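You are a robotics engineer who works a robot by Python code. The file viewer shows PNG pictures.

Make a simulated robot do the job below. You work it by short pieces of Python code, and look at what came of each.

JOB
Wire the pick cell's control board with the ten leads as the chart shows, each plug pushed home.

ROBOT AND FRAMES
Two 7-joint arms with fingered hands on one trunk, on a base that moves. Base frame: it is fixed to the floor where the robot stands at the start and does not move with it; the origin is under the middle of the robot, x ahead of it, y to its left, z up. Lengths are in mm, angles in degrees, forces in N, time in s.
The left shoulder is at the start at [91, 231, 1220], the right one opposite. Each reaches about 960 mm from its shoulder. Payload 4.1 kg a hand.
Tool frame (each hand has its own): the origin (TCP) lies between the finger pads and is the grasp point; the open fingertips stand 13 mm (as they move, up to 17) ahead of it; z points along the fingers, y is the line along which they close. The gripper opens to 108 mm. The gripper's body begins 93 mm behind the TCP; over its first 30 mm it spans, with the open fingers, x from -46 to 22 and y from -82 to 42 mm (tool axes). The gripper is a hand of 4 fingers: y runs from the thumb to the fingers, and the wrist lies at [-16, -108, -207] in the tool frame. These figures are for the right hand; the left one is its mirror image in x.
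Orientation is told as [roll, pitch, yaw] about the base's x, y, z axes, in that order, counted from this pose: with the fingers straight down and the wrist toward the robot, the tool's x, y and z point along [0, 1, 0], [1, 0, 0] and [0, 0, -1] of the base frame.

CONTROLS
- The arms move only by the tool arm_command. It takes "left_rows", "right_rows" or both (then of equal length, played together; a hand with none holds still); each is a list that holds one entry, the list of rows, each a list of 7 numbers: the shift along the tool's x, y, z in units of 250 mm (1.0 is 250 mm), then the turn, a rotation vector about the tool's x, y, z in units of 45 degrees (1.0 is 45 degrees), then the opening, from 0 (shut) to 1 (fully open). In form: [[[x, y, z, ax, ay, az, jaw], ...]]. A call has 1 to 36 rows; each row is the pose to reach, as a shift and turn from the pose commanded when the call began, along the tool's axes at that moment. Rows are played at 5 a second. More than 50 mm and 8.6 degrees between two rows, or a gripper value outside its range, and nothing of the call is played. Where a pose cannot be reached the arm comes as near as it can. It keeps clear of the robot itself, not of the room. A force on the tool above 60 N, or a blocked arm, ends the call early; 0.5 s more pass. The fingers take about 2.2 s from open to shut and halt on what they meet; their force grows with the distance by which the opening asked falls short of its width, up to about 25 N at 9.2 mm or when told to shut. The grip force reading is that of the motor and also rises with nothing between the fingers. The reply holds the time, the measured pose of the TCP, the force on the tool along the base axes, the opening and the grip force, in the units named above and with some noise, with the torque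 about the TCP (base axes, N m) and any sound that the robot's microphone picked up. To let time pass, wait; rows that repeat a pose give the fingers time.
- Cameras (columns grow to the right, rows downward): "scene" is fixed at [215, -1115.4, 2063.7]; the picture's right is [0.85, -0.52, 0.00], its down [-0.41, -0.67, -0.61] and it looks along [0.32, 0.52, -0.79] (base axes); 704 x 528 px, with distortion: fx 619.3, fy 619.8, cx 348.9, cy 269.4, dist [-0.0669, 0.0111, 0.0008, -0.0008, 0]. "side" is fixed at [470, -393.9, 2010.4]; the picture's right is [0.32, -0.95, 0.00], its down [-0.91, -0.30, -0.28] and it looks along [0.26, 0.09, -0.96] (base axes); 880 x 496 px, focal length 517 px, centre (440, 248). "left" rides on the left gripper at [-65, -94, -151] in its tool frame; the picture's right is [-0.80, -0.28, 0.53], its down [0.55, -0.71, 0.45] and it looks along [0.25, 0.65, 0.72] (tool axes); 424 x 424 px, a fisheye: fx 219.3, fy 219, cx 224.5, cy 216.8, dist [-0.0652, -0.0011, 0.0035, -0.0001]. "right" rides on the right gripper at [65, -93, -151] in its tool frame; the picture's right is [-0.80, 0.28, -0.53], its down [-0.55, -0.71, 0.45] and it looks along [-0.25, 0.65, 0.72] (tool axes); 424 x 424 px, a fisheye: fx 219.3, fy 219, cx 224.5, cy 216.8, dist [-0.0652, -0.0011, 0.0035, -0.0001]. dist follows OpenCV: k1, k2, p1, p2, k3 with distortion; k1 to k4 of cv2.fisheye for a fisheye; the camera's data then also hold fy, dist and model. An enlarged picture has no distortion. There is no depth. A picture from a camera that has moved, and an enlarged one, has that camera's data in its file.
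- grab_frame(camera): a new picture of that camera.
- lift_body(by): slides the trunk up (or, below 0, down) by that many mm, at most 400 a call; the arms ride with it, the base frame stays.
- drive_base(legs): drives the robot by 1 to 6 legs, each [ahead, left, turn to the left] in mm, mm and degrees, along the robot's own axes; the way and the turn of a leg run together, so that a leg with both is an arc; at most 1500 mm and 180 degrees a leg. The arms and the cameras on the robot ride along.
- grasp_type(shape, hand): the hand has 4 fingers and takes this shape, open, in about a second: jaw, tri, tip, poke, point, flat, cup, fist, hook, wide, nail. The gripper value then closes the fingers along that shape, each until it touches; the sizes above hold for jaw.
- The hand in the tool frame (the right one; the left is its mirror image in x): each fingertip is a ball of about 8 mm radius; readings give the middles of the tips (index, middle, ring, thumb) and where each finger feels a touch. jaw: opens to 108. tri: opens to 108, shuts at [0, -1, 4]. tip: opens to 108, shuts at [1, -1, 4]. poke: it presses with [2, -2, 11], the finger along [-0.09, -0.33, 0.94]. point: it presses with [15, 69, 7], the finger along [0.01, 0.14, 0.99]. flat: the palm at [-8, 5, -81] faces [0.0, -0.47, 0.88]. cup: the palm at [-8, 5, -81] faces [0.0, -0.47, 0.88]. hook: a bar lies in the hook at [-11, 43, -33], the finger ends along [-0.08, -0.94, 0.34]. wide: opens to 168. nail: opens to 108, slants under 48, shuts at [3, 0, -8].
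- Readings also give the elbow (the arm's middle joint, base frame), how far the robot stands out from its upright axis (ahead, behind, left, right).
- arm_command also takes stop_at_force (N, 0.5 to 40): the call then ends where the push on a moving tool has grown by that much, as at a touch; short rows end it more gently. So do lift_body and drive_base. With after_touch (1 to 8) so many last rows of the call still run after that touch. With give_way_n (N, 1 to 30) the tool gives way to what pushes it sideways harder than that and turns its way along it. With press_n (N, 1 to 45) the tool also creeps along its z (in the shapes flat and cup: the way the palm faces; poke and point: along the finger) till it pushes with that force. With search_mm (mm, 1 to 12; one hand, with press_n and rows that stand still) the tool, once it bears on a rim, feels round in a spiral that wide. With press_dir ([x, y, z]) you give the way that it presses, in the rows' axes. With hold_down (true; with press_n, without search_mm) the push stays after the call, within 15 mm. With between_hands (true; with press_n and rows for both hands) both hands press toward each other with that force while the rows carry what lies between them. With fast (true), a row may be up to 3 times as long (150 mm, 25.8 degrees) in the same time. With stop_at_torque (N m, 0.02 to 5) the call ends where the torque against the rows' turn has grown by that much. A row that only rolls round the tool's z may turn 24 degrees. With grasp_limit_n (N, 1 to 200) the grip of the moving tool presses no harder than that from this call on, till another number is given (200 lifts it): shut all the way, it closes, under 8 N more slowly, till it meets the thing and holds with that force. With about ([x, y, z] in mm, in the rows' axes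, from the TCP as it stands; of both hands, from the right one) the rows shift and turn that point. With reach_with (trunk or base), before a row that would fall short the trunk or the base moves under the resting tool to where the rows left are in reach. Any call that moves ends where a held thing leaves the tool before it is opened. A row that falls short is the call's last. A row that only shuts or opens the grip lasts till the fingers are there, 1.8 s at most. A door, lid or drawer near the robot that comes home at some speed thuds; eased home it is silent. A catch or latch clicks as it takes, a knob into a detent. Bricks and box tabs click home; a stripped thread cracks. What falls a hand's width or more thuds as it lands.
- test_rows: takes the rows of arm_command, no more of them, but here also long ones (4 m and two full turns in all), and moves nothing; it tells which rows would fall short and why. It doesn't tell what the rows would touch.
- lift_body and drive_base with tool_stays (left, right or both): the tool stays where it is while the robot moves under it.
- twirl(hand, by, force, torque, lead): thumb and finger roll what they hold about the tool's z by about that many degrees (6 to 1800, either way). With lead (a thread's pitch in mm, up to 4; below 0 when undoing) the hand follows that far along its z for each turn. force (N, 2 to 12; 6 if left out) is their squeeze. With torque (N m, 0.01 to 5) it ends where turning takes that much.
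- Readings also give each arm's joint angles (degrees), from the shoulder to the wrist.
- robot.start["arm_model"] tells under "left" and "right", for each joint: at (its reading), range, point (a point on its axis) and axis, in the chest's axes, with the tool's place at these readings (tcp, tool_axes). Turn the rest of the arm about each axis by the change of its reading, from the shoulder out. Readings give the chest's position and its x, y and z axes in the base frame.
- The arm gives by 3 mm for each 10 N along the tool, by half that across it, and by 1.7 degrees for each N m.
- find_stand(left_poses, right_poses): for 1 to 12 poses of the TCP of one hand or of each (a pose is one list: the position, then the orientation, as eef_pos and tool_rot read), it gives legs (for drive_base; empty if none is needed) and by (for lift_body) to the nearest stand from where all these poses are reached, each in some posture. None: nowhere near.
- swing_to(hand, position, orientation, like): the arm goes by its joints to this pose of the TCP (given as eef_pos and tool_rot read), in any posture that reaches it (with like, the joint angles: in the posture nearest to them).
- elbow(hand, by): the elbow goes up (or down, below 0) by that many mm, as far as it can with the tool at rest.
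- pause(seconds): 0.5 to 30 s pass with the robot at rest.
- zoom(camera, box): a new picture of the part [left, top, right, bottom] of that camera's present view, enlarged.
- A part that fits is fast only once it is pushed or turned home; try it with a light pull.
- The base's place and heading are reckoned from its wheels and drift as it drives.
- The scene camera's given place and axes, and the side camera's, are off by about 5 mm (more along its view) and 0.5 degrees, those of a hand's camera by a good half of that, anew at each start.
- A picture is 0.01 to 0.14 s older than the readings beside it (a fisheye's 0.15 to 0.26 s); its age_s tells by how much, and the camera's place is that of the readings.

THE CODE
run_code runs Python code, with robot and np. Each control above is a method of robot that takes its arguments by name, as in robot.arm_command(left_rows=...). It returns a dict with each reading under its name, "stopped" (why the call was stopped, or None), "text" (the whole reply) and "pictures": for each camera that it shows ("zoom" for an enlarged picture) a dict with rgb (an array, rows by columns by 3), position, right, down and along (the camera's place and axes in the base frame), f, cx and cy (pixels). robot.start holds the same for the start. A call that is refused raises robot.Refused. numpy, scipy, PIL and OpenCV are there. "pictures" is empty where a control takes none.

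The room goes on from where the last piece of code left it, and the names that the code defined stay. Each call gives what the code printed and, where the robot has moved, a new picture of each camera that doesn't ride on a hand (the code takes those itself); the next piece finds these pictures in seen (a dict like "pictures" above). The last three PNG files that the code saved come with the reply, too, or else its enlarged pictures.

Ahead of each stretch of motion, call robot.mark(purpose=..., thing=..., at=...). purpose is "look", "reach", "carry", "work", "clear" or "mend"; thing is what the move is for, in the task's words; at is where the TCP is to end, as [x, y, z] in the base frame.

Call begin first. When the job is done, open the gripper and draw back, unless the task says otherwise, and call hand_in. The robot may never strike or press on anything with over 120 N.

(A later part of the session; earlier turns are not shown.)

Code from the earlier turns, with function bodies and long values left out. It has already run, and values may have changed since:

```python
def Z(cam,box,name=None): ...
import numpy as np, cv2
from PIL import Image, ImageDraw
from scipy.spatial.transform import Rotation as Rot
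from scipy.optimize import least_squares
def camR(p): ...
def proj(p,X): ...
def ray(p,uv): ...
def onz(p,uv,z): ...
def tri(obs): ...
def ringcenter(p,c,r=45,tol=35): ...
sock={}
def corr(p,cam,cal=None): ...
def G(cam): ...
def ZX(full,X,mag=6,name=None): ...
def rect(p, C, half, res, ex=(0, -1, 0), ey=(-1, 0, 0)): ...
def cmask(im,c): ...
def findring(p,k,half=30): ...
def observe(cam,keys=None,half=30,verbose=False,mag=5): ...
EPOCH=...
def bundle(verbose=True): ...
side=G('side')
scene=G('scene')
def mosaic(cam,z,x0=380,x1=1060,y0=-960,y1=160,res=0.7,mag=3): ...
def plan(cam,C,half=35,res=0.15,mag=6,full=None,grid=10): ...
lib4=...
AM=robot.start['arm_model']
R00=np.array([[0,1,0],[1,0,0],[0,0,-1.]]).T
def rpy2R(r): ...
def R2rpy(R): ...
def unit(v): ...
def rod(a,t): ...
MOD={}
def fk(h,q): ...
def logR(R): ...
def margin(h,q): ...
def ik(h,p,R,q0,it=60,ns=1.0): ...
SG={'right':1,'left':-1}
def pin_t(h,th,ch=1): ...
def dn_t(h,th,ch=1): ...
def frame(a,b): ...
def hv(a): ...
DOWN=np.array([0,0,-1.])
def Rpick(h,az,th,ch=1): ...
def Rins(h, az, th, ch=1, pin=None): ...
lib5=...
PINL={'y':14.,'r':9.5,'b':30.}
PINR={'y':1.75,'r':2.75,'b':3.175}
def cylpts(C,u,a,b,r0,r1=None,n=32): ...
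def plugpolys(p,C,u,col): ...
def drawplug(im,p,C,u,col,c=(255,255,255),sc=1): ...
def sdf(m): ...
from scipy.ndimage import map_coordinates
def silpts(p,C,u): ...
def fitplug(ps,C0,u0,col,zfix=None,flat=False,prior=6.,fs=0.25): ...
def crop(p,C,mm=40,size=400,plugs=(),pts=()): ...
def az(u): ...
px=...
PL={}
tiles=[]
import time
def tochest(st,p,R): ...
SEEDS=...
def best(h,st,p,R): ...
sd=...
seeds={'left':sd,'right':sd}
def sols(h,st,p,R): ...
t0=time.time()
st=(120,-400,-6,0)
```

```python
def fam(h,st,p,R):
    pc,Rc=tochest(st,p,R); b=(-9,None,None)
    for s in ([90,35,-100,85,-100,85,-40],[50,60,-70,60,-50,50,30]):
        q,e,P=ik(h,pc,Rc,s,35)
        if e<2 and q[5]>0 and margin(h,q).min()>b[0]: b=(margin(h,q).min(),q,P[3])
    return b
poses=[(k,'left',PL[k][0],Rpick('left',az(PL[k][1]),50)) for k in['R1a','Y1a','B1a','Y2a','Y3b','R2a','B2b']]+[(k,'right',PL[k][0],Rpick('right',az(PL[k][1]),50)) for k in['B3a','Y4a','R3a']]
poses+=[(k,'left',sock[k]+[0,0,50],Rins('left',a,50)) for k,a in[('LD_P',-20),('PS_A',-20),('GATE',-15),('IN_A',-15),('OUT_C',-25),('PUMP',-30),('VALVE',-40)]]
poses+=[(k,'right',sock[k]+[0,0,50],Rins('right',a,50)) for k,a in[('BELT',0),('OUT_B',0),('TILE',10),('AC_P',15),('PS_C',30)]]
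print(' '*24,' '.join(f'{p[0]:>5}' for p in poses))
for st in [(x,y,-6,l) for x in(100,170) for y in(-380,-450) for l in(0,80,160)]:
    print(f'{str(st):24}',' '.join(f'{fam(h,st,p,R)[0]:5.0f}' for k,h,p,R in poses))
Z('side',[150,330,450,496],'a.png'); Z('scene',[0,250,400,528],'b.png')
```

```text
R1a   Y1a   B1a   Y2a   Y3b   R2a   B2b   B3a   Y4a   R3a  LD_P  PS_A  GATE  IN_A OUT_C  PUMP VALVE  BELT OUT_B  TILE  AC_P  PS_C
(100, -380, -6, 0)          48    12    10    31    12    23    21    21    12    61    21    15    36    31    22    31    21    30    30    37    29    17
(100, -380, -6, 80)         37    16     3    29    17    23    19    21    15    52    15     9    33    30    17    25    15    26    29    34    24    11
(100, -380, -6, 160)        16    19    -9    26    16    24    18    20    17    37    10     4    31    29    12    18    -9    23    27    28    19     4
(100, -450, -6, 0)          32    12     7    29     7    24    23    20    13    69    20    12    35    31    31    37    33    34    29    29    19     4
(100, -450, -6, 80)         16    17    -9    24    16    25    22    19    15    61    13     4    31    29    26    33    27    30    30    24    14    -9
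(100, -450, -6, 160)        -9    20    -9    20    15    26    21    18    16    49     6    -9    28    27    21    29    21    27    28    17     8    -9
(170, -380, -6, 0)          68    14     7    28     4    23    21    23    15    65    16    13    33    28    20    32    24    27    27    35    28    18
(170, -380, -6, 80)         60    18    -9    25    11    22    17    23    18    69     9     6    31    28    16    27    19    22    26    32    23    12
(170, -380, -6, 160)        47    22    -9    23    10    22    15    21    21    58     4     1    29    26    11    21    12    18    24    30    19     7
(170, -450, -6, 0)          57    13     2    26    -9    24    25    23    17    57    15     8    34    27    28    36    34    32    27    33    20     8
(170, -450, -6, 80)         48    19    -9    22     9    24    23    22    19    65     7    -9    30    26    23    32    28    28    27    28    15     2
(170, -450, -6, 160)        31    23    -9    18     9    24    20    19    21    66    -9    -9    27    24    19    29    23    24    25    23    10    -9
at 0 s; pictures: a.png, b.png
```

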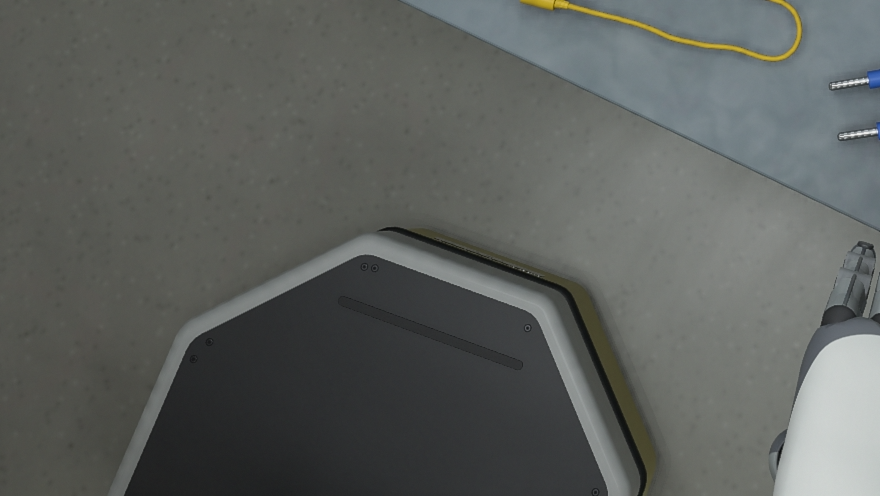

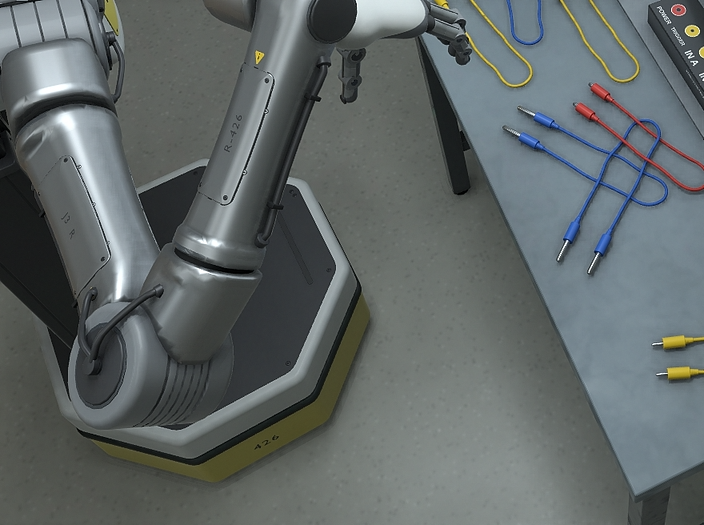

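```python
s2=open('/workdir/lib2.py').read()
s2=s2.replace("q['cam']=cam;","q['cam']=cam\n    if cam in('side','scene'):\n        Rz=Rot.from_euler('z',EP[2],degrees=True).as_matrix(); q['position']=(q['position']-[800+EP[0],-400+EP[1],0])@Rz+[800,-400,0]; q['right'],q['down'],q['along']=R2@Rz\n   ")
open('/workdir/lib2.py','w').write(s2); EP=np.zeros(3); exec(s2)
s3=open('/workdir/lib3.py').read()
s3=s3.replace("old=np.array([o['epoch']<EPOCH[0] and o['cam'] in('left','right') for o in OBS])","old=np.array([o['epoch']<EPOCH[0] or o['cam'] in('side','scene') for o in OBS])")
s3=s3.replace("sock['IN_A'][2],0,0,0,","sock['IN_A'][2],EP,").replace("    e=np.linalg.norm(res(r.x,True),axis=1)","    EP[:]=ep\n    e=np.linalg.norm(res(r.x,True),axis=1)")
open('/workdir/lib3.py','w').write(s3); exec(s3)
robot.mark(purpose='reach',thing='the leads and the control board',at=[770,-520,1205])
r=robot.drive_base(legs=[[80,-385,-6]])
print(r['text']); LAST=r
```

```text
t: 3.1
left_eef_pos: [731.1, -540.9, 1203.3]
left_tool_rot: [0.2, 0.0, -6.3]
left_ft_force: [-0.7, -0.5, 0.4]
left_torque: [-0.01, -0.03, -0.01]
left_opening: 107.6
left_finger_force: 0.0
left_shape: jaw
left_fingertips: [[-8.2, 61.6, 4.5], [10.0, 61.9, 3.7], [27.6, 61.5, -0.1], [6.9, -61.0, 1.5]]
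left_joint angles: [106.5, 31.1, -66.9, 69.7, -107.3, 87.6, -119.5]
left_elbow: [536.2, -191.2, 1353.4]
right_eef_pos: [393.3, -852.6, 1150.4]
right_tool_rot: [0.1, 0.2, -6.3]
right_ft_force: [0.5, -0.4, 0.1]
right_torque: [0.03, -0.04, 0.03]
right_opening: 107.3
right_finger_force: 0.1
right_shape: jaw
right_fingertips: [[9.2, 60.8, 4.7], [-9.7, 62.6, 4.1], [-27.9, 61.6, -0.4], [-6.3, -60.7, 2.0]]
right_joint angles: [-13.3, 86.2, 51.1, 125.8, -88.8, 91.1, -149.9]
right_elbow: [50.2, -1023.2, 1192.6]
trunk travel left (down, up): [-700.0, 240.0]
robot x, y, heading: [66.2, -402.5, -6.4]
stands out: [764.0, 289.0, 326.0, 696.0]
chest position: [64.8, -401.3, 1192.4]
chest axes: [[0.9938, -0.1109, -0.0035], [0.1109, 0.9938, 0.0027], [0.0032, -0.0031, 1.0]]
at 3 s; pictures: scene, side
```

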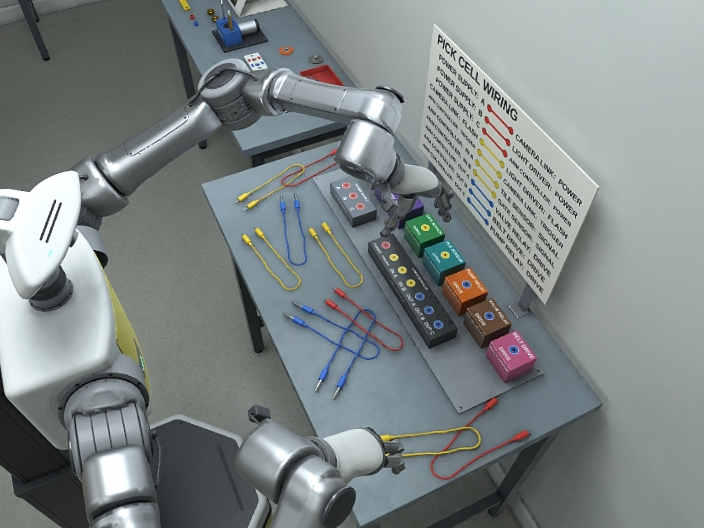

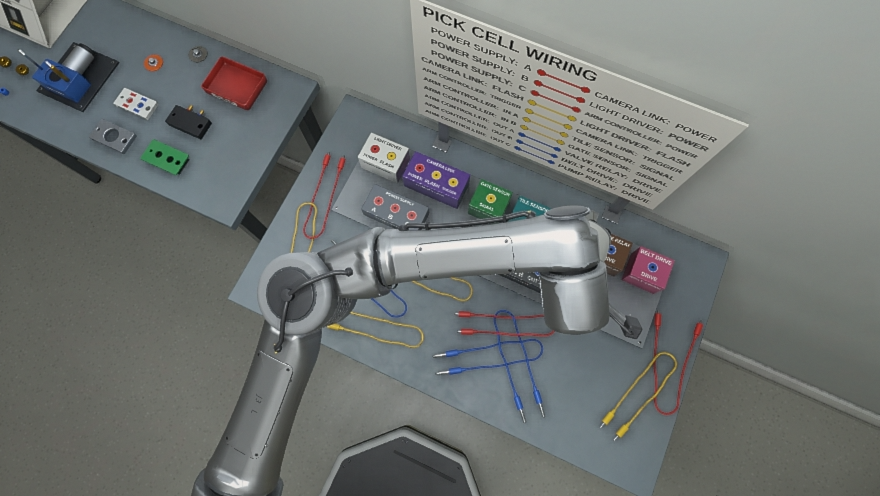

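```python
EPOCH[0]=1
for c in('left','right'):
    o=observe(c); print(c,{k:np.round(v[:2],1).tolist() for k,v in o.items()})
e=bundle()
lib6 = r'''
def upd(r):
    global LAST
    LAST=r; return r
def pose(h): return np.array(LAST[h+'_eef_pos'],float),rpy2R(LAST[h+'_tool_rot'])
def brief(r,h):
    print(h,'t',r['t'],'pos',r[h+'_eef_pos'],'rot',r[h+'_tool_rot'],'F',r[h+'_ft_force'],'T',r[h+'_torque'],'open',r[h+'_opening'],'grip',r[h+'_finger_force'],'q',np.round(r[h+'_joint angles']).astype(int).tolist(),'STOP' if r['stopped'] else '',r['stopped'] or '')
def extra(r):
    import re
    for l in r['text'].split('\n'):
        if not re.match(r'(t|(left|right)_(eef_pos|tool_rot|ft_force|torque|opening|finger_force|shape|fingertips|joint angles|elbow)|trunk travel left \(down, up\)|robot x, y, heading|stands out|chest position|chest axes):',l): print('  >',l)
def path(h,wps,step=38.,astep=7.5,start=None,blend=25.,jaw0=None,ease=True,nmin=1):
    # wps: (pos,R,opening mm); corners are rounded, speed eases in and out
    p0,R0=start or pose(h); j0=JAW[h] if jaw0 is None else jaw0
    W=[(p0,R0,j0)]+[(np.array(w[0],float),w[1],w[2]) for w in wps]; P=[];Q=[];J=[];L=[0]
    for a,b in zip(W[:-1],W[1:]):
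        L.append(L[-1]+max(np.linalg.norm(b[0]-a[0])/step,np.degrees(np.linalg.norm(logR(b[1]@a[1].T)))/astep,1e-3))
    L=np.array(L); N=400; s=np.linspace(0,L[-1],N)
    P=np.array([np.interp(s,L,[w[0][i] for w in W]) for i in range(3)]).T; J=np.interp(s,L,[w[2] for w in W])
    from scipy.spatial.transform import Slerp
    Q=Slerp(L,Rot.from_matrix([w[1] for w in W]))(s)
    if len(W)>2 and blend>0:
        k=max(1,int(blend/step/L[-1]*N)); P2=P.copy()
        for i in range(N):
            w=min(k,i,N-1-i); P2[i]=P[i-w:i+w+1].mean(0)
        P=P2
    n=max(nmin,int(np.ceil(L[-1]+(1.5 if ease and L[-1]>1.5 else 0))))
    v=np.ones(n)
    if ease and n>=4: v[0]=0.5; v[-2]=0.7; v[-1]=0.3
    f=np.cumsum(v)/v.sum(); idx=np.round(f*(N-1)).astype(int)
    return [(P[i],Q[i].as_matrix(),J[i]) for i in idx]
def torows(ps,p0,R0):
    return [[float(a) for a in np.r_[R0.T@(p-p0)/250,np.degrees(logR(R0.T@R))/45,np.clip(j/108,0,1)]] for p,R,j in ps]
if 'JAW' not in globals(): JAW={'left':108.,'right':108.}
def play(h,ps,quiet=False,**kw):
    p0,R0=pose(h)
    while ps:
        n=len(ps) if len(ps)<=36 else min(36,(len(ps)+1)//2); a,ps=ps[:n],ps[n:]
        r=upd(robot.arm_command(**{h+'_rows':[torows(a,p0,R0)]},**kw)); JAW[h]=a[-1][2]; p0,R0=a[-1][0],a[-1][1]
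        if r['stopped']: break
    if not quiet: brief(r,h); extra(r)
    return r
def test(h,ps):
    p0,R0=pose(h)
    if len(ps)>36: ps=[ps[i] for i in np.round(np.linspace(0,len(ps)-1,36)).astype(int)]
    r=robot.test_rows(**{h+'_rows':[torows(ps,p0,R0)]}); print('test:',r['text']); return r
def mark(purpose,thing,at): robot.mark(purpose=purpose,thing=thing,at=[float(round(a,1)) for a in at])
def locate(k,C=None,u=None,cams=('side','scene'),flat=True,z=None):
    C0,u0=PL[k] if C is None else (np.array(C,float),hv(u) if np.isscalar(u) else u); col=k[0].lower()
    ps=[ZX(G(c),C0,6 if c in('side','scene') else 3) for c in cams]
    C,uu,q=fitplug(ps,C0,u0,col,zfix=z,flat=flat); PL[k]=(C,uu); print(k,C,'az',round(az(uu),1),'el',round(np.degrees(np.arcsin(uu[2])),1),'fit',round(q,2))
    return np.hstack([crop(p,C,40,300,[(C,uu,col)]) for p in ps])
'''
open('/workdir/lib6.py','w').write(lib6); exec(lib6)
C,u=PL['Y2a']; Rp=Rpick('left',az(u),50)
ps=path('left',[(C+[0,0,100],Rp,30),(C,Rp,30),(C+[0,0,120],Rp,10),(sock['AC_T']+[0,0,60],Rins('left',-15,50),10),(sock['AC_T']+[0,0,15],Rins('left',-15,50),10)])
print(len(ps)); t=test('left',ps); print(t.keys())
Image.fromarray(np.hstack([G('left')['rgb'],G('right')['rgb']])).save('a.png')
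```

```text
left {'LD_P': [6.6, -7.1], 'CL_P': [5.8, -8.1], 'TILE': [3.4, -10.4], 'PUMP': [2.6, -10.7], 'VALVE': [1.9, -11.1], 'BELT': [1.1, -11.2], 'PS_A': [5.2, -7.3], 'PS_B': [4.9, -7.8], 'PS_C': [4.7, -7.9], 'IN_A': [2.9, -9.5], 'IN_B': [2.8, -9.7], 'OUT_A': [2.5, -9.9], 'OUT_B': [2.1, -10.0], 'OUT_C': [1.7, -10.2]}
right {'CL_T': [-0.7, -15.0], 'TILE': [-1.7, -14.1], 'BELT': [-2.9, -12.3], 'OUT_C': [-1.5, -12.5]}
side [-1.38, -0.36, 0.82, -0.03, -0.05, -0.11] rms 0.05 max 0.09 n 20
scene [3.27, -0.63, -1.88, -0.22, 0.34, -0.27] rms 0.05 max 0.08 n 20
left [1.45, 1.88, 1.51, 0.16, 0.17, 0.04] rms 0.08 max 0.16 n 28
right [1.02, -0.93, -2.92, 0.16, -0.02, 0.25] rms 0.1 max 0.17 n 10
ep [-2.1 11.   0.4] AC_P [ 809.4 -358.7  903.2] BELT [ 869.6 -754.6  923.6] LD_P [946.3 -87.1 923.6] sd [3.4 2.9] [3.7 3.7]
shots max [0.13, 0.11, 0.09, 0.06, 0.05, 0.02]
35
test: every row is in reach
left fingertips at the last pose, as now bent (base frame): [[828.0, -341.0, 924.0], [816.0, -337.0, 910.0], [802.0, -333.0, 898.0], [785.0, -456.0, 913.0]]
dict_keys(['stopped', 'text', 'every row is in reach', 'left fingertips at the last pose, as now bent (base frame)', 'pictures'])
at 3 s; pictures: scene, side, a.png
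```

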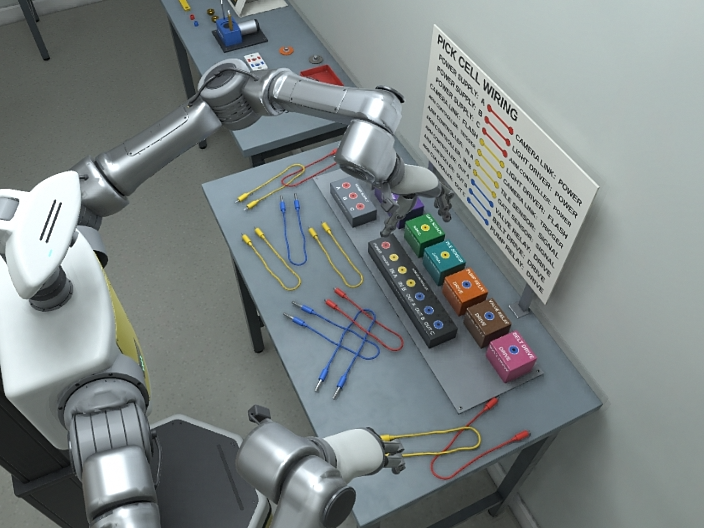

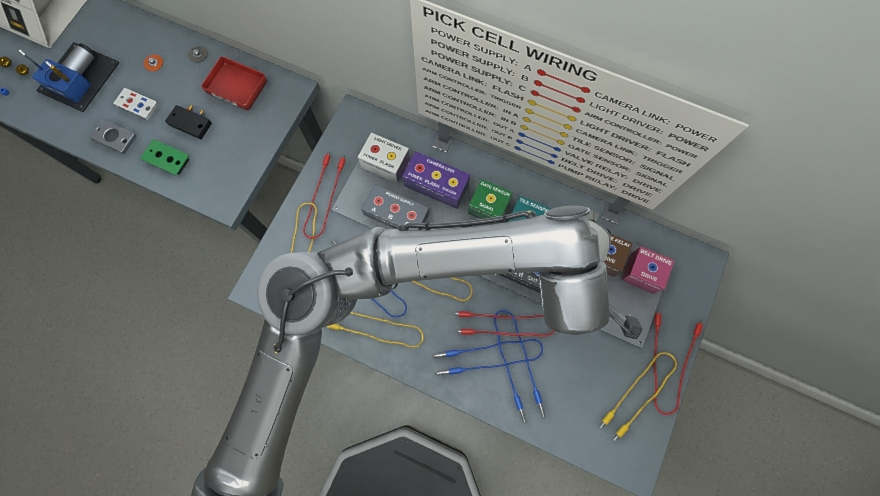

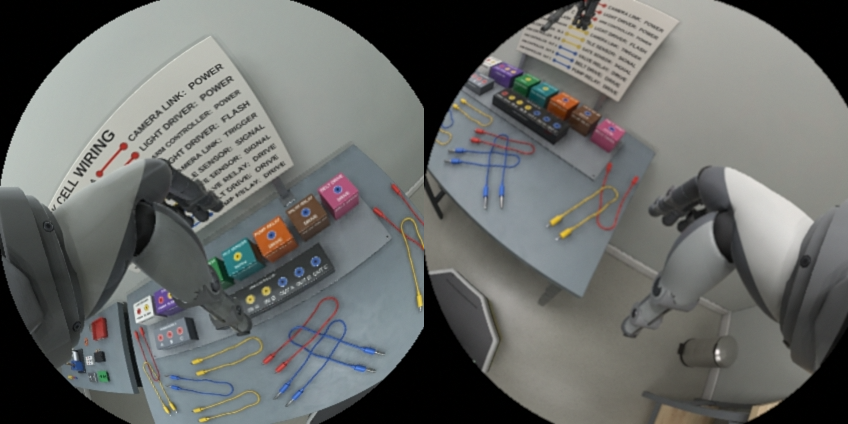

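```python
def fromold(X,ep):
    Rz=Rot.from_euler('z',ep[2],degrees=True).as_matrix(); return (X-[800+ep[0],-400+ep[1],0])@Rz+[800,-400,0]
PL0={k:(v[0].copy(),v[1].copy()) for k,v in PL.items()}
for k in PL: PL[k]=(fromold(PL0[k][0],EP),hv(az(PL0[k][1])-EP[2]))
C,u=PL['Y2b']; Rp=Rpick('left',az(u),50); print(C)
mark('reach','yellow lead plug',C)
r=upd(robot.grasp_type(shape='tip',hand='left')); print(r['left_fingertips'],r['left_opening'])
r=play('left',path('left',[(C+[0,0,60],Rp,24)]))
print(r['left_fingertips'],r['left_elbow'],r['chest position'])
o=observe('left'); print({k:np.round(v[:2],1).tolist() for k,v in o.items()})
p,R=pose('left')
ZX(G('scene'),p-R[:,2]*50,4,'a.png'); ZX(G('left'),p,2,'b.png'); ZX(G('right'),p-R[:,2]*40,4,'c.png')
```

```text
[ 693.1 -200.7  863.4]
[[-1.4, 60.6, 4.3], [10.6, -2.9, -49.3], [26.7, -7.9, -55.1], [6.9, -61.0, 1.5]] 101.0
left t 8.1 pos [691.7, -200.9, 926.0] rot [40.1, -0.2, -3.9] F [0.2, -0.3, 0.4] T [-0.01, 0.04, 0.03] open 26.2 grip 2.1 q [89, 52, -95, 108, -134, 95, -112]  
  > left joints allow a turn about the tool's z of: [50.0, -300.0]
[[-0.2, 18.1, 3.3], [9.3, -3.9, -51.1], [27.4, -7.9, -59.8], [-0.6, -18.1, 2.1]] [526.2, -24.0, 1258.3] [65.0, -399.8, 1192.5]
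{'PS_C': [6.5, 7.6], 'AC_T': [5.9, 1.7]}
at 8 s; pictures: scene, side, a.png, b.png, c.png
```

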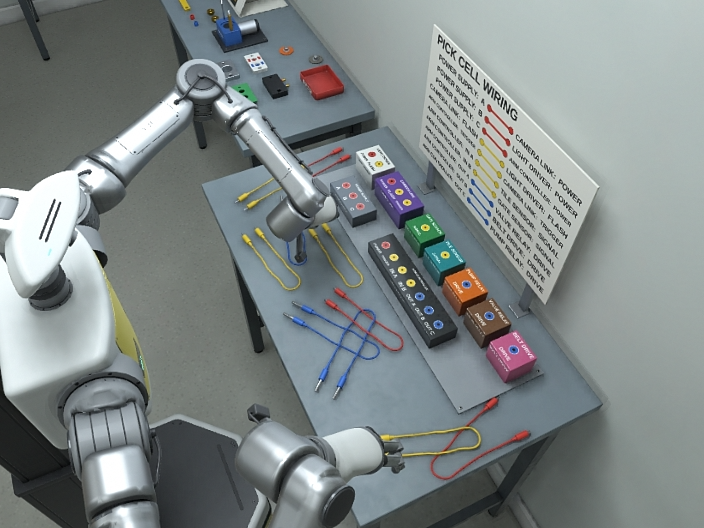

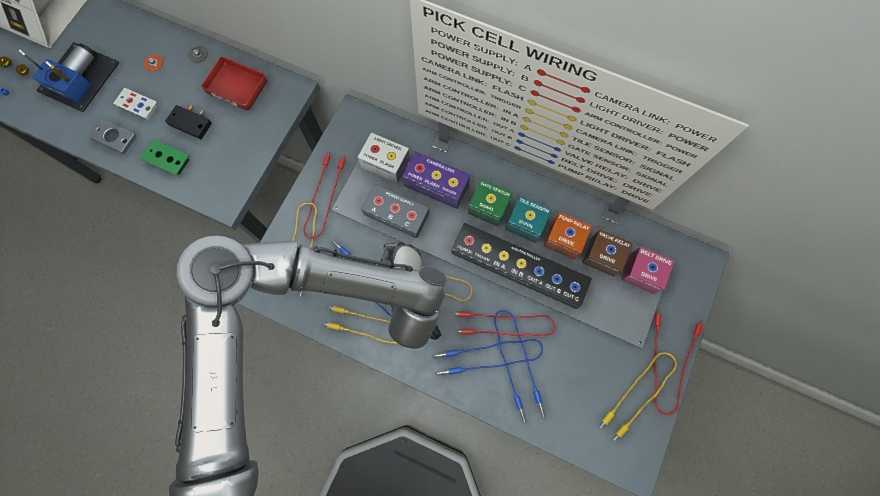

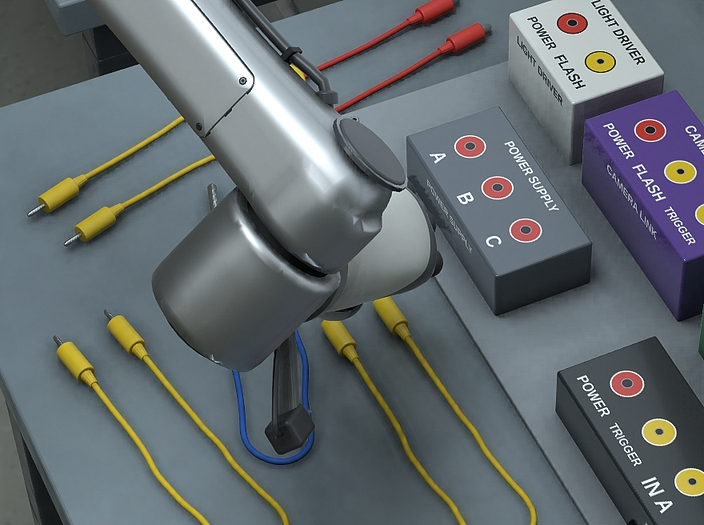

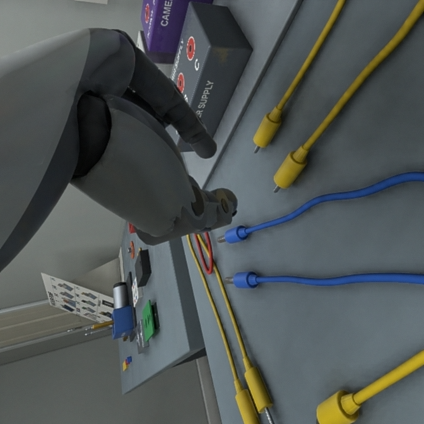

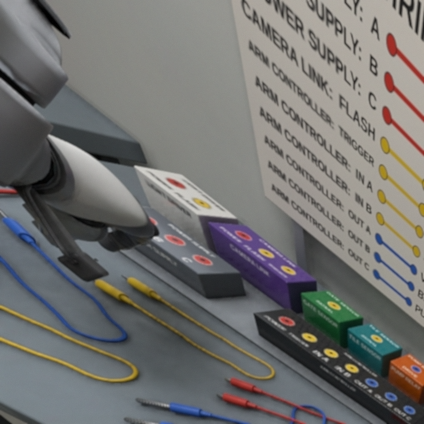

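```python
e=bundle()
def tips(h):
    p,R=pose(h); f=np.array(LAST[h+'_fingertips']); return p+f@R.T
def drawballs(im,p,h,sc=1):
    for T in tips(h)[[0,3]]:
        v=unit(T-p['position']); F=frame(v,[0.1,0.2,1]); t=np.linspace(0,2*np.pi,40)[:,None]
        q=proj(p,T+8*(np.cos(t)*F[:,1]+np.sin(t)*F[:,2])); cv2.polylines(im,[np.int32((q*sc-0.5)*16)],True,(0,255,0),1,cv2.LINE_AA,4)
def bright(im,g=0.6): return (255*(im/255.)**g).astype(np.uint8)
p,R=pose('left'); z=ZX(G('left'),p,5); im=cv2.resize(bright(z['rgb']),None,fx=2,fy=2,interpolation=cv2.INTER_CUBIC); drawballs(im,z,'left',2)
Image.fromarray(im).save('a.png')
for k in PL: PL[k]=(fromold(PL0[k][0],EP),hv(az(PL0[k][1])-EP[2]))
print(PL['Y2b'][0],PL['Y2a'][0])
Image.fromarray(np.vstack([locate(k,cams=('left','scene','right')) for k in('Y2b','Y2a')])).save('b.png')
```

```text
side [-0.81, -0.04, -3.88, -0.06, -0.1, -0.18] rms 0.05 max 0.1 n 20
scene [2.8, -2.21, -4.37, -0.18, 0.29, -0.34] rms 0.05 max 0.1 n 20
left [0.09, 0.41, -4.46, 0.1, 0.14, -0.0] rms 0.08 max 0.16 n 30
right [3.69, -1.07, -7.7, 0.26, -0.01, 0.21] rms 0.11 max 0.17 n 10
ep [-1.1 11.5  0.4] AC_P [ 805.6 -359.5  909.8] BELT [ 866.2 -754.4  930.1] LD_P [941.7 -88.3 930.1] sd [2.5 1.1] [1.6 1.6]
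shots max [0.16, 0.17, 0.11, 0.07, 0.04, 0.02]
[ 692.  -201.2  863.4] [ 729.9 -203.1  863.8]
Y2b [ 690.  -202.   869.2] az 87.1 el -0.1 fit 0.69
Y2a [ 727.8 -204.1  869.6] az 86.9 el -0.3 fit 0.69
at 8 s; pictures: a.png, b.png
```

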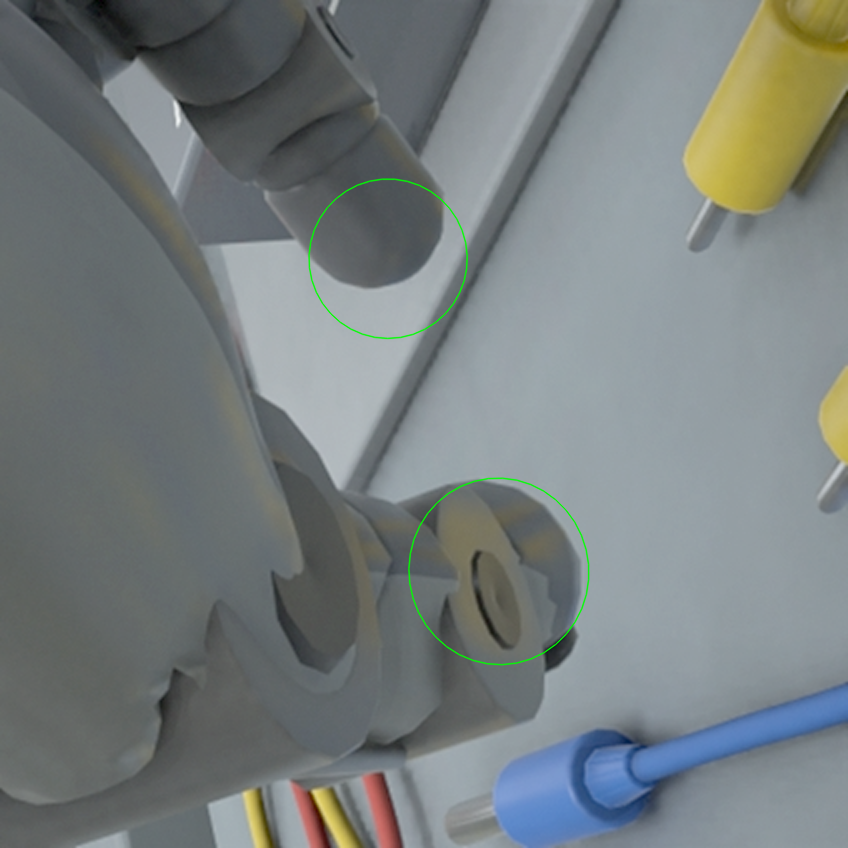

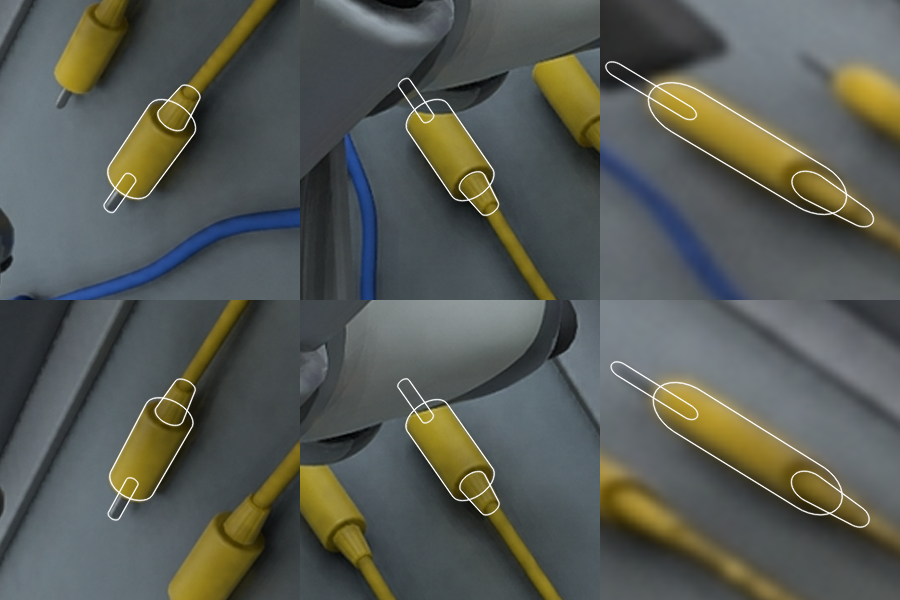

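```python
PC=np.array([0,0,2.7])  # pinch centre in the tool frame
C,u=PL['Y2b']; u=hv(az(u)); Rp=Rpick('left',az(u),50)
Gp=C-1.5*u-Rp@PC+[0,0,1.5]
r=play('left',path('left',[(Gp+[0,0,7],Rp,24)],step=20))
print(Gp, r['left_fingertips'])
p,R=pose('left'); z=ZX(G('left'),p,5); im=cv2.resize(bright(z['rgb']),None,fx=2,fy=2,interpolation=cv2.INTER_CUBIC); drawballs(im,z,'left',2); drawplug(im,z,C,u,'y',sc=2)
Image.fromarray(im).save('a.png')
z=ZX(G('right'),p,6); im=cv2.resize(bright(z['rgb']),None,fx=2,fy=2,interpolation=cv2.INTER_CUBIC); drawballs(im,z,'left',2); Image.fromarray(im).save('b.png')
z=ZX(G('side'),p,6); im=z['rgb'].copy(); drawballs(im,z,'left'); Image.fromarray(im).save('c.png')
```

```text
left t 9.4 pos [689.9, -203.2, 879.6] rot [39.9, 0.3, -3.0] F [0.3, -0.2, 0.2] T [-0.02, 0.0, -0.03] open 24.9 grip 0.1 q [85, 49, -97, 105, -137, 94, -109]  
  > left joints allow a turn about the tool's z of: [50.0, -290.0]
[ 689.8 -205.3  872.8] [[0.2, 18.9, 4.2], [9.3, -3.9, -51.1], [27.1, -8.3, -59.3], [0.8, -20.9, 3.1]]
at 9 s; pictures: scene, side, a.png, b.png, c.png
```

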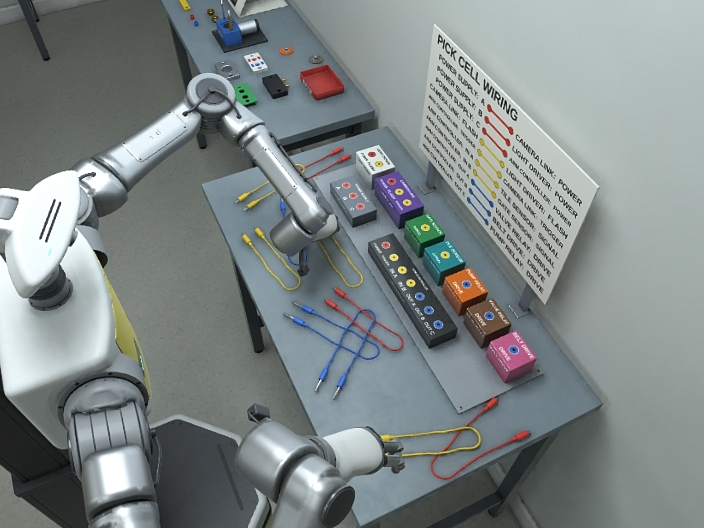

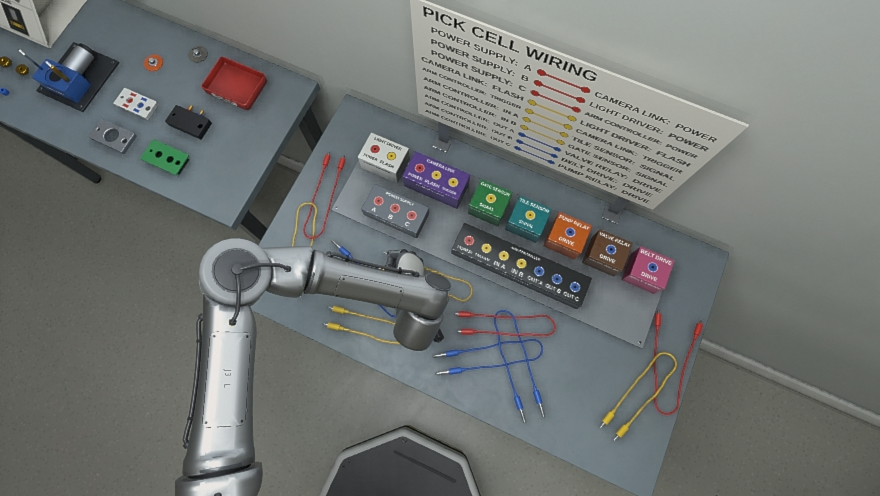

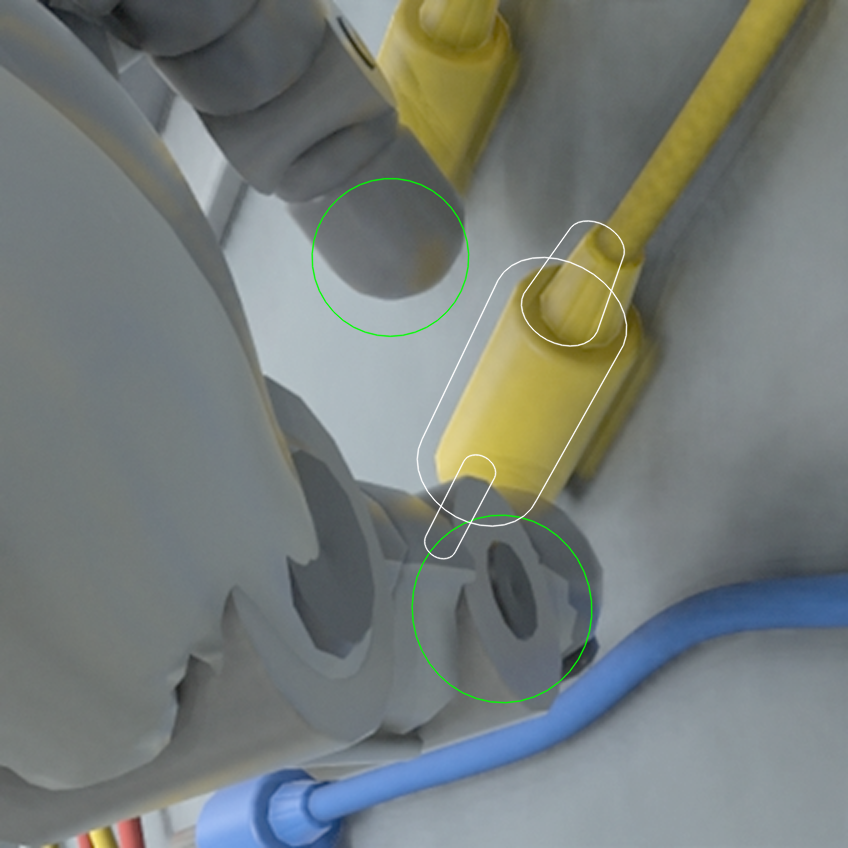

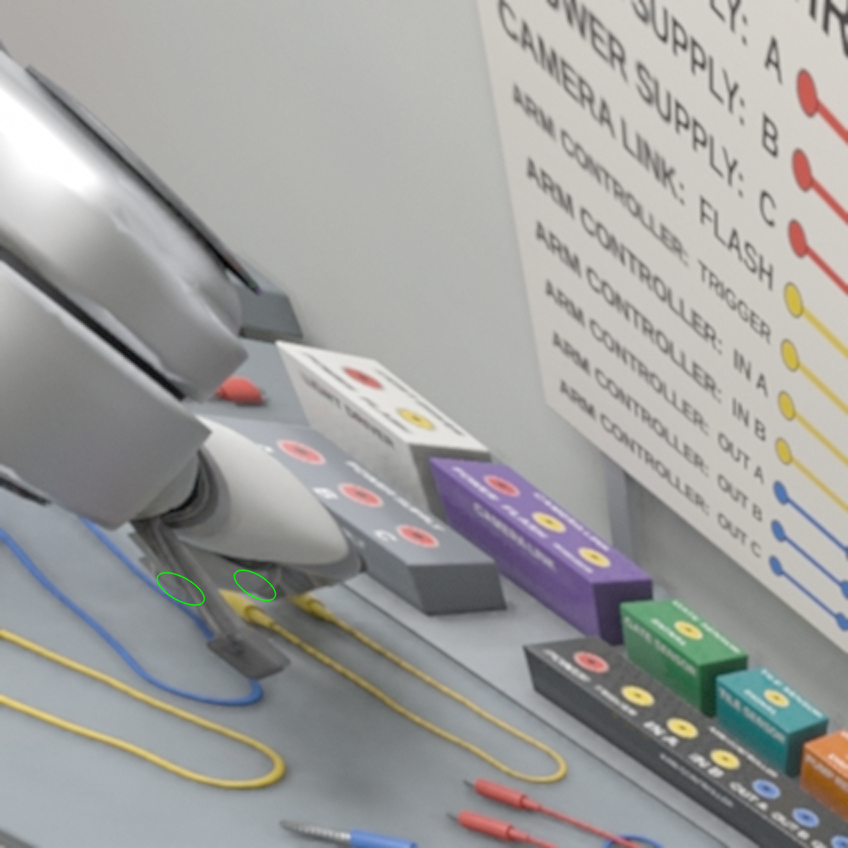

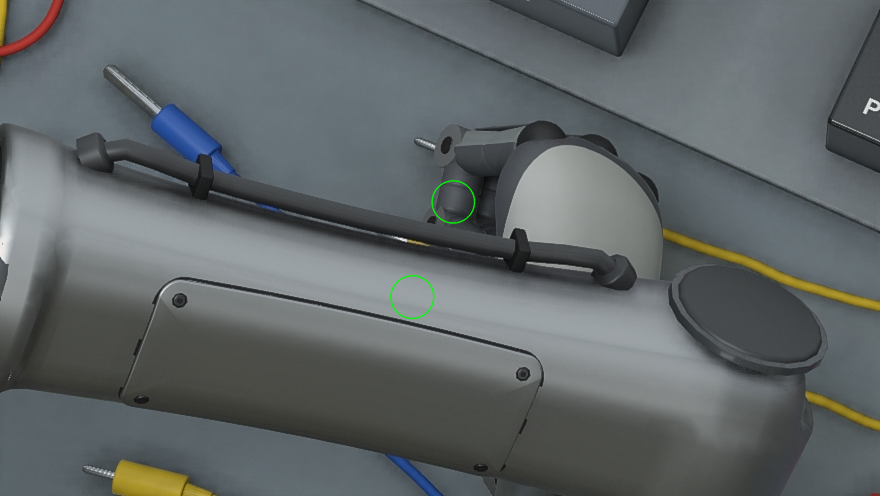

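```python
p,R=pose('left')
r=play('left',[(p,R,24)]*6,press_n=2.5,press_dir=[float(a) for a in R.T@DOWN])
print(r['left_fingertips'],tips('left'))
def handpic(h,plug=None,name='a.png',mag=5):
    p,R=pose(h); z=ZX(G(h),p,mag); im=cv2.resize(bright(z['rgb']),None,fx=2,fy=2,interpolation=cv2.INTER_CUBIC); drawballs(im,z,h,2)
    if plug: drawplug(im,z,*plug,sc=2)
    if name: Image.fromarray(im).save(name)
    return im
_=handpic('left',(C,u,'y'))
```

```text
left t 11.1 pos [690.5, -204.7, 875.0] rot [39.9, 0.4, -3.1] F [0.0, 1.3, -0.9] T [0.0, 0.0, 0.0] open 24.9 grip 0.1 q [84, 49, -97, 105, -137, 94, -109]  
  > left_mean force: [0.07, 0.14, 0.11]
  > right_mean force: [-0.1, -0.05, 0.07]
  > left joints allow a turn about the tool's z of: [50.0, -290.0]
[[0.2, 18.9, 4.2], [9.3, -3.9, -51.1], [27.1, -8.3, -59.3], [0.8, -20.9, 3.1]] [[ 709.5 -202.9  871.8]
 [ 685.5 -230.1  920.2]
 [ 681.7 -221.5  937.9]
 [ 669.8 -201.   873.3]]
at 11 s; pictures: scene, side, a.png
```

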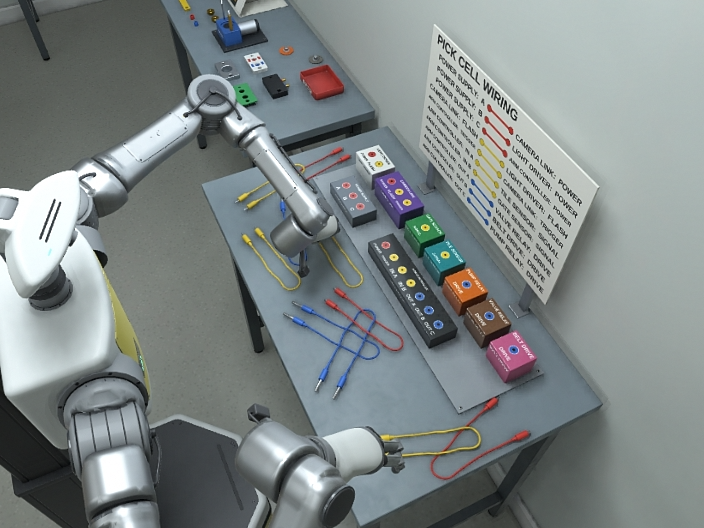

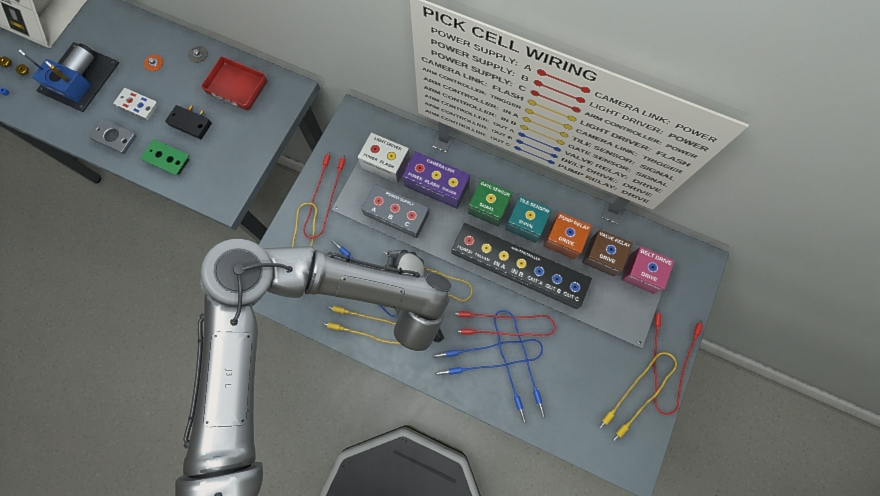

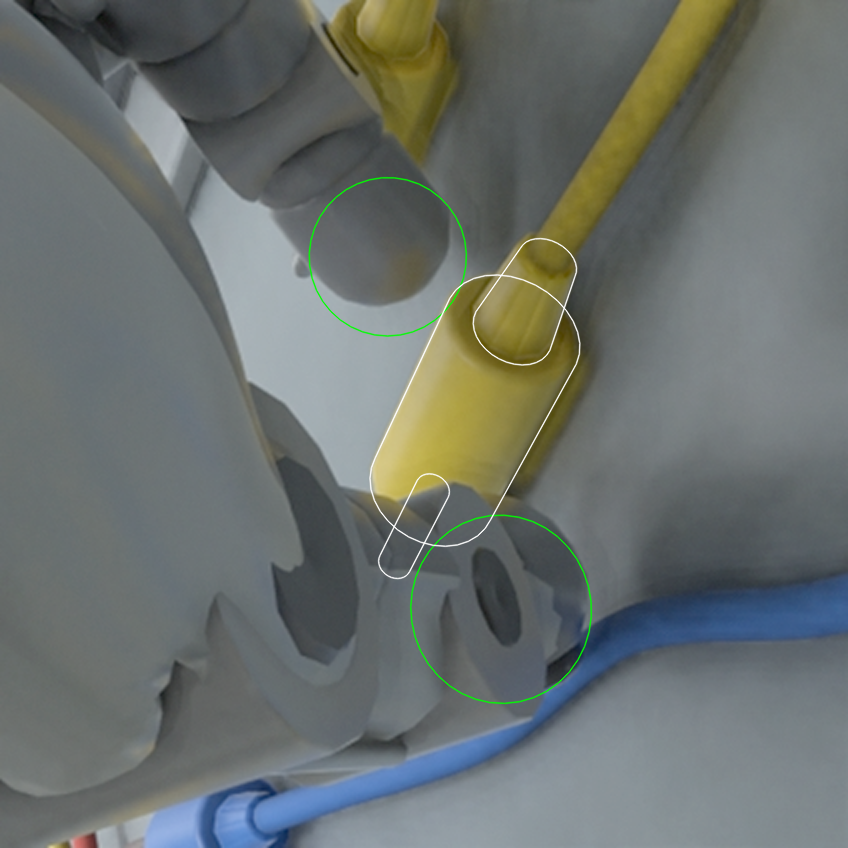

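```python
p,R=pose('left'); raw=G('left')['raw']; print(R.T@(raw['position']-p))
r=play('left',[(p,R,24)]*6,press_n=3,press_dir=[float(a) for a in R.T@DOWN])
print(r['left_fingertips'],tips('left'))
p,R=pose('left'); raw=G('left')['raw']; print(R.T@(raw['position']-p))
_=handpic('left',(C,u,'y'))
```

```text
[ -64.5  -94.1 -151.6]
left t 12.8 pos [689.6, -204.9, 873.5] rot [39.9, 0.6, -3.1] F [-0.7, 0.7, 3.0] T [0.0, 0.08, -0.03] open 26.1 grip 0.1 q [84, 48, -97, 105, -137, 94, -109]  
  > left_mean force: [-0.21, 0.71, 2.42]
  > right_mean force: [0.19, 0.01, 0.23]
  > left joints allow a turn about the tool's z of: [50.0, -290.0]
[[0.2, 18.9, 4.2], [9.3, -3.9, -51.1], [27.1, -8.3, -59.3], [0.8, -20.9, 3.1]] [[ 708.6 -203.1  870.2]
 [ 684.8 -230.3  918.7]
 [ 681.  -221.7  936.5]
 [ 668.9 -201.2  871.9]]
[ -66.2  -94.5 -151.5]
at 13 s; pictures: scene, side, a.png
```

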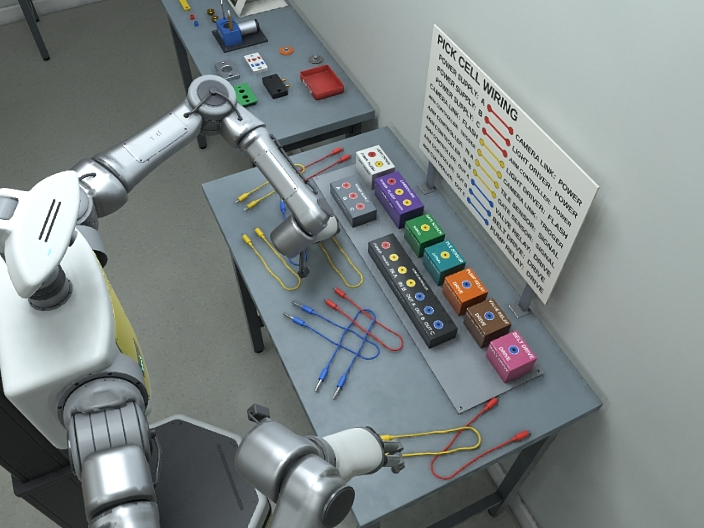

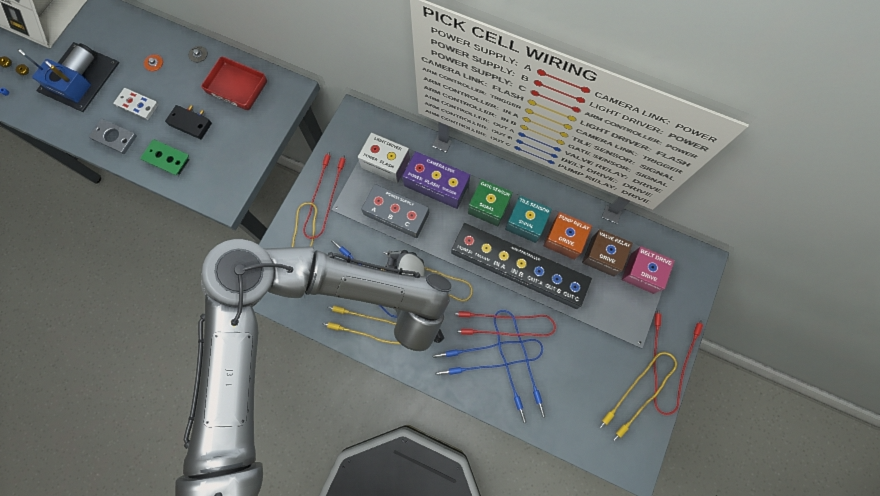

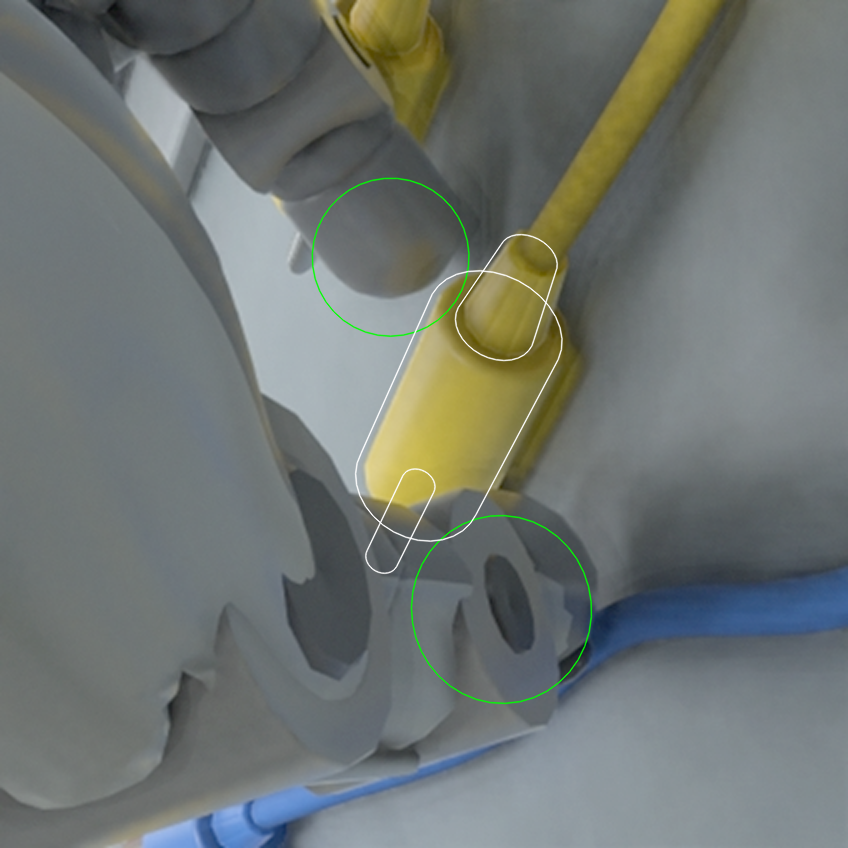

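```python
p,R=pose('left')
mark('reach','yellow lead plug',p)
R2=rod(hv(az(u)),np.radians(-1.5))@R
print((R2@np.array([0,-20,3]))[2]-(R@np.array([0,-20,3]))[2])
r=play('left',[(p,R2,17),(p,R2,17),(p,R2,17),(p,R2,0),(p,R2,0),(p,R2,0)],press_n=2,press_dir=[float(a) for a in R.T@DOWN])
print(r['left_fingertips'],tips('left'))
_=handpic('left',(C,u,'y'))
```

```text
-0.5232110943383965
left t 14.9 pos [688.8, -203.7, 874.1] rot [40.1, -1.3, -3.1] F [-1.1, 0.5, 2.4] T [0.02, 0.04, -0.01] open 12.3 grip 25.4 q [84, 48, -97, 106, -138, 95, -107]  
  > left_mean force: [-1.13, -0.1, 3.49]
  > left_touch: [[-2.9, 5.6, 3.6], -, -, [-4.0, -4.9, 4.2]]
  > right_mean force: [0.19, -0.11, 0.09]
  > left joints allow a turn about the tool's z of: [50.0, -290.0]
[[-0.6, 9.1, 1.3], [9.2, -4.4, -61.9], [27.0, -6.3, -69.6], [-1.8, -10.2, 2.1]] [[ 697.9 -203.8  872.9]
 [ 681.4 -236.2  927.3]
 [ 679.6 -227.4  944.6]
 [ 678.7 -203.2  871.1]]
at 15 s; pictures: scene, side, a.png
```

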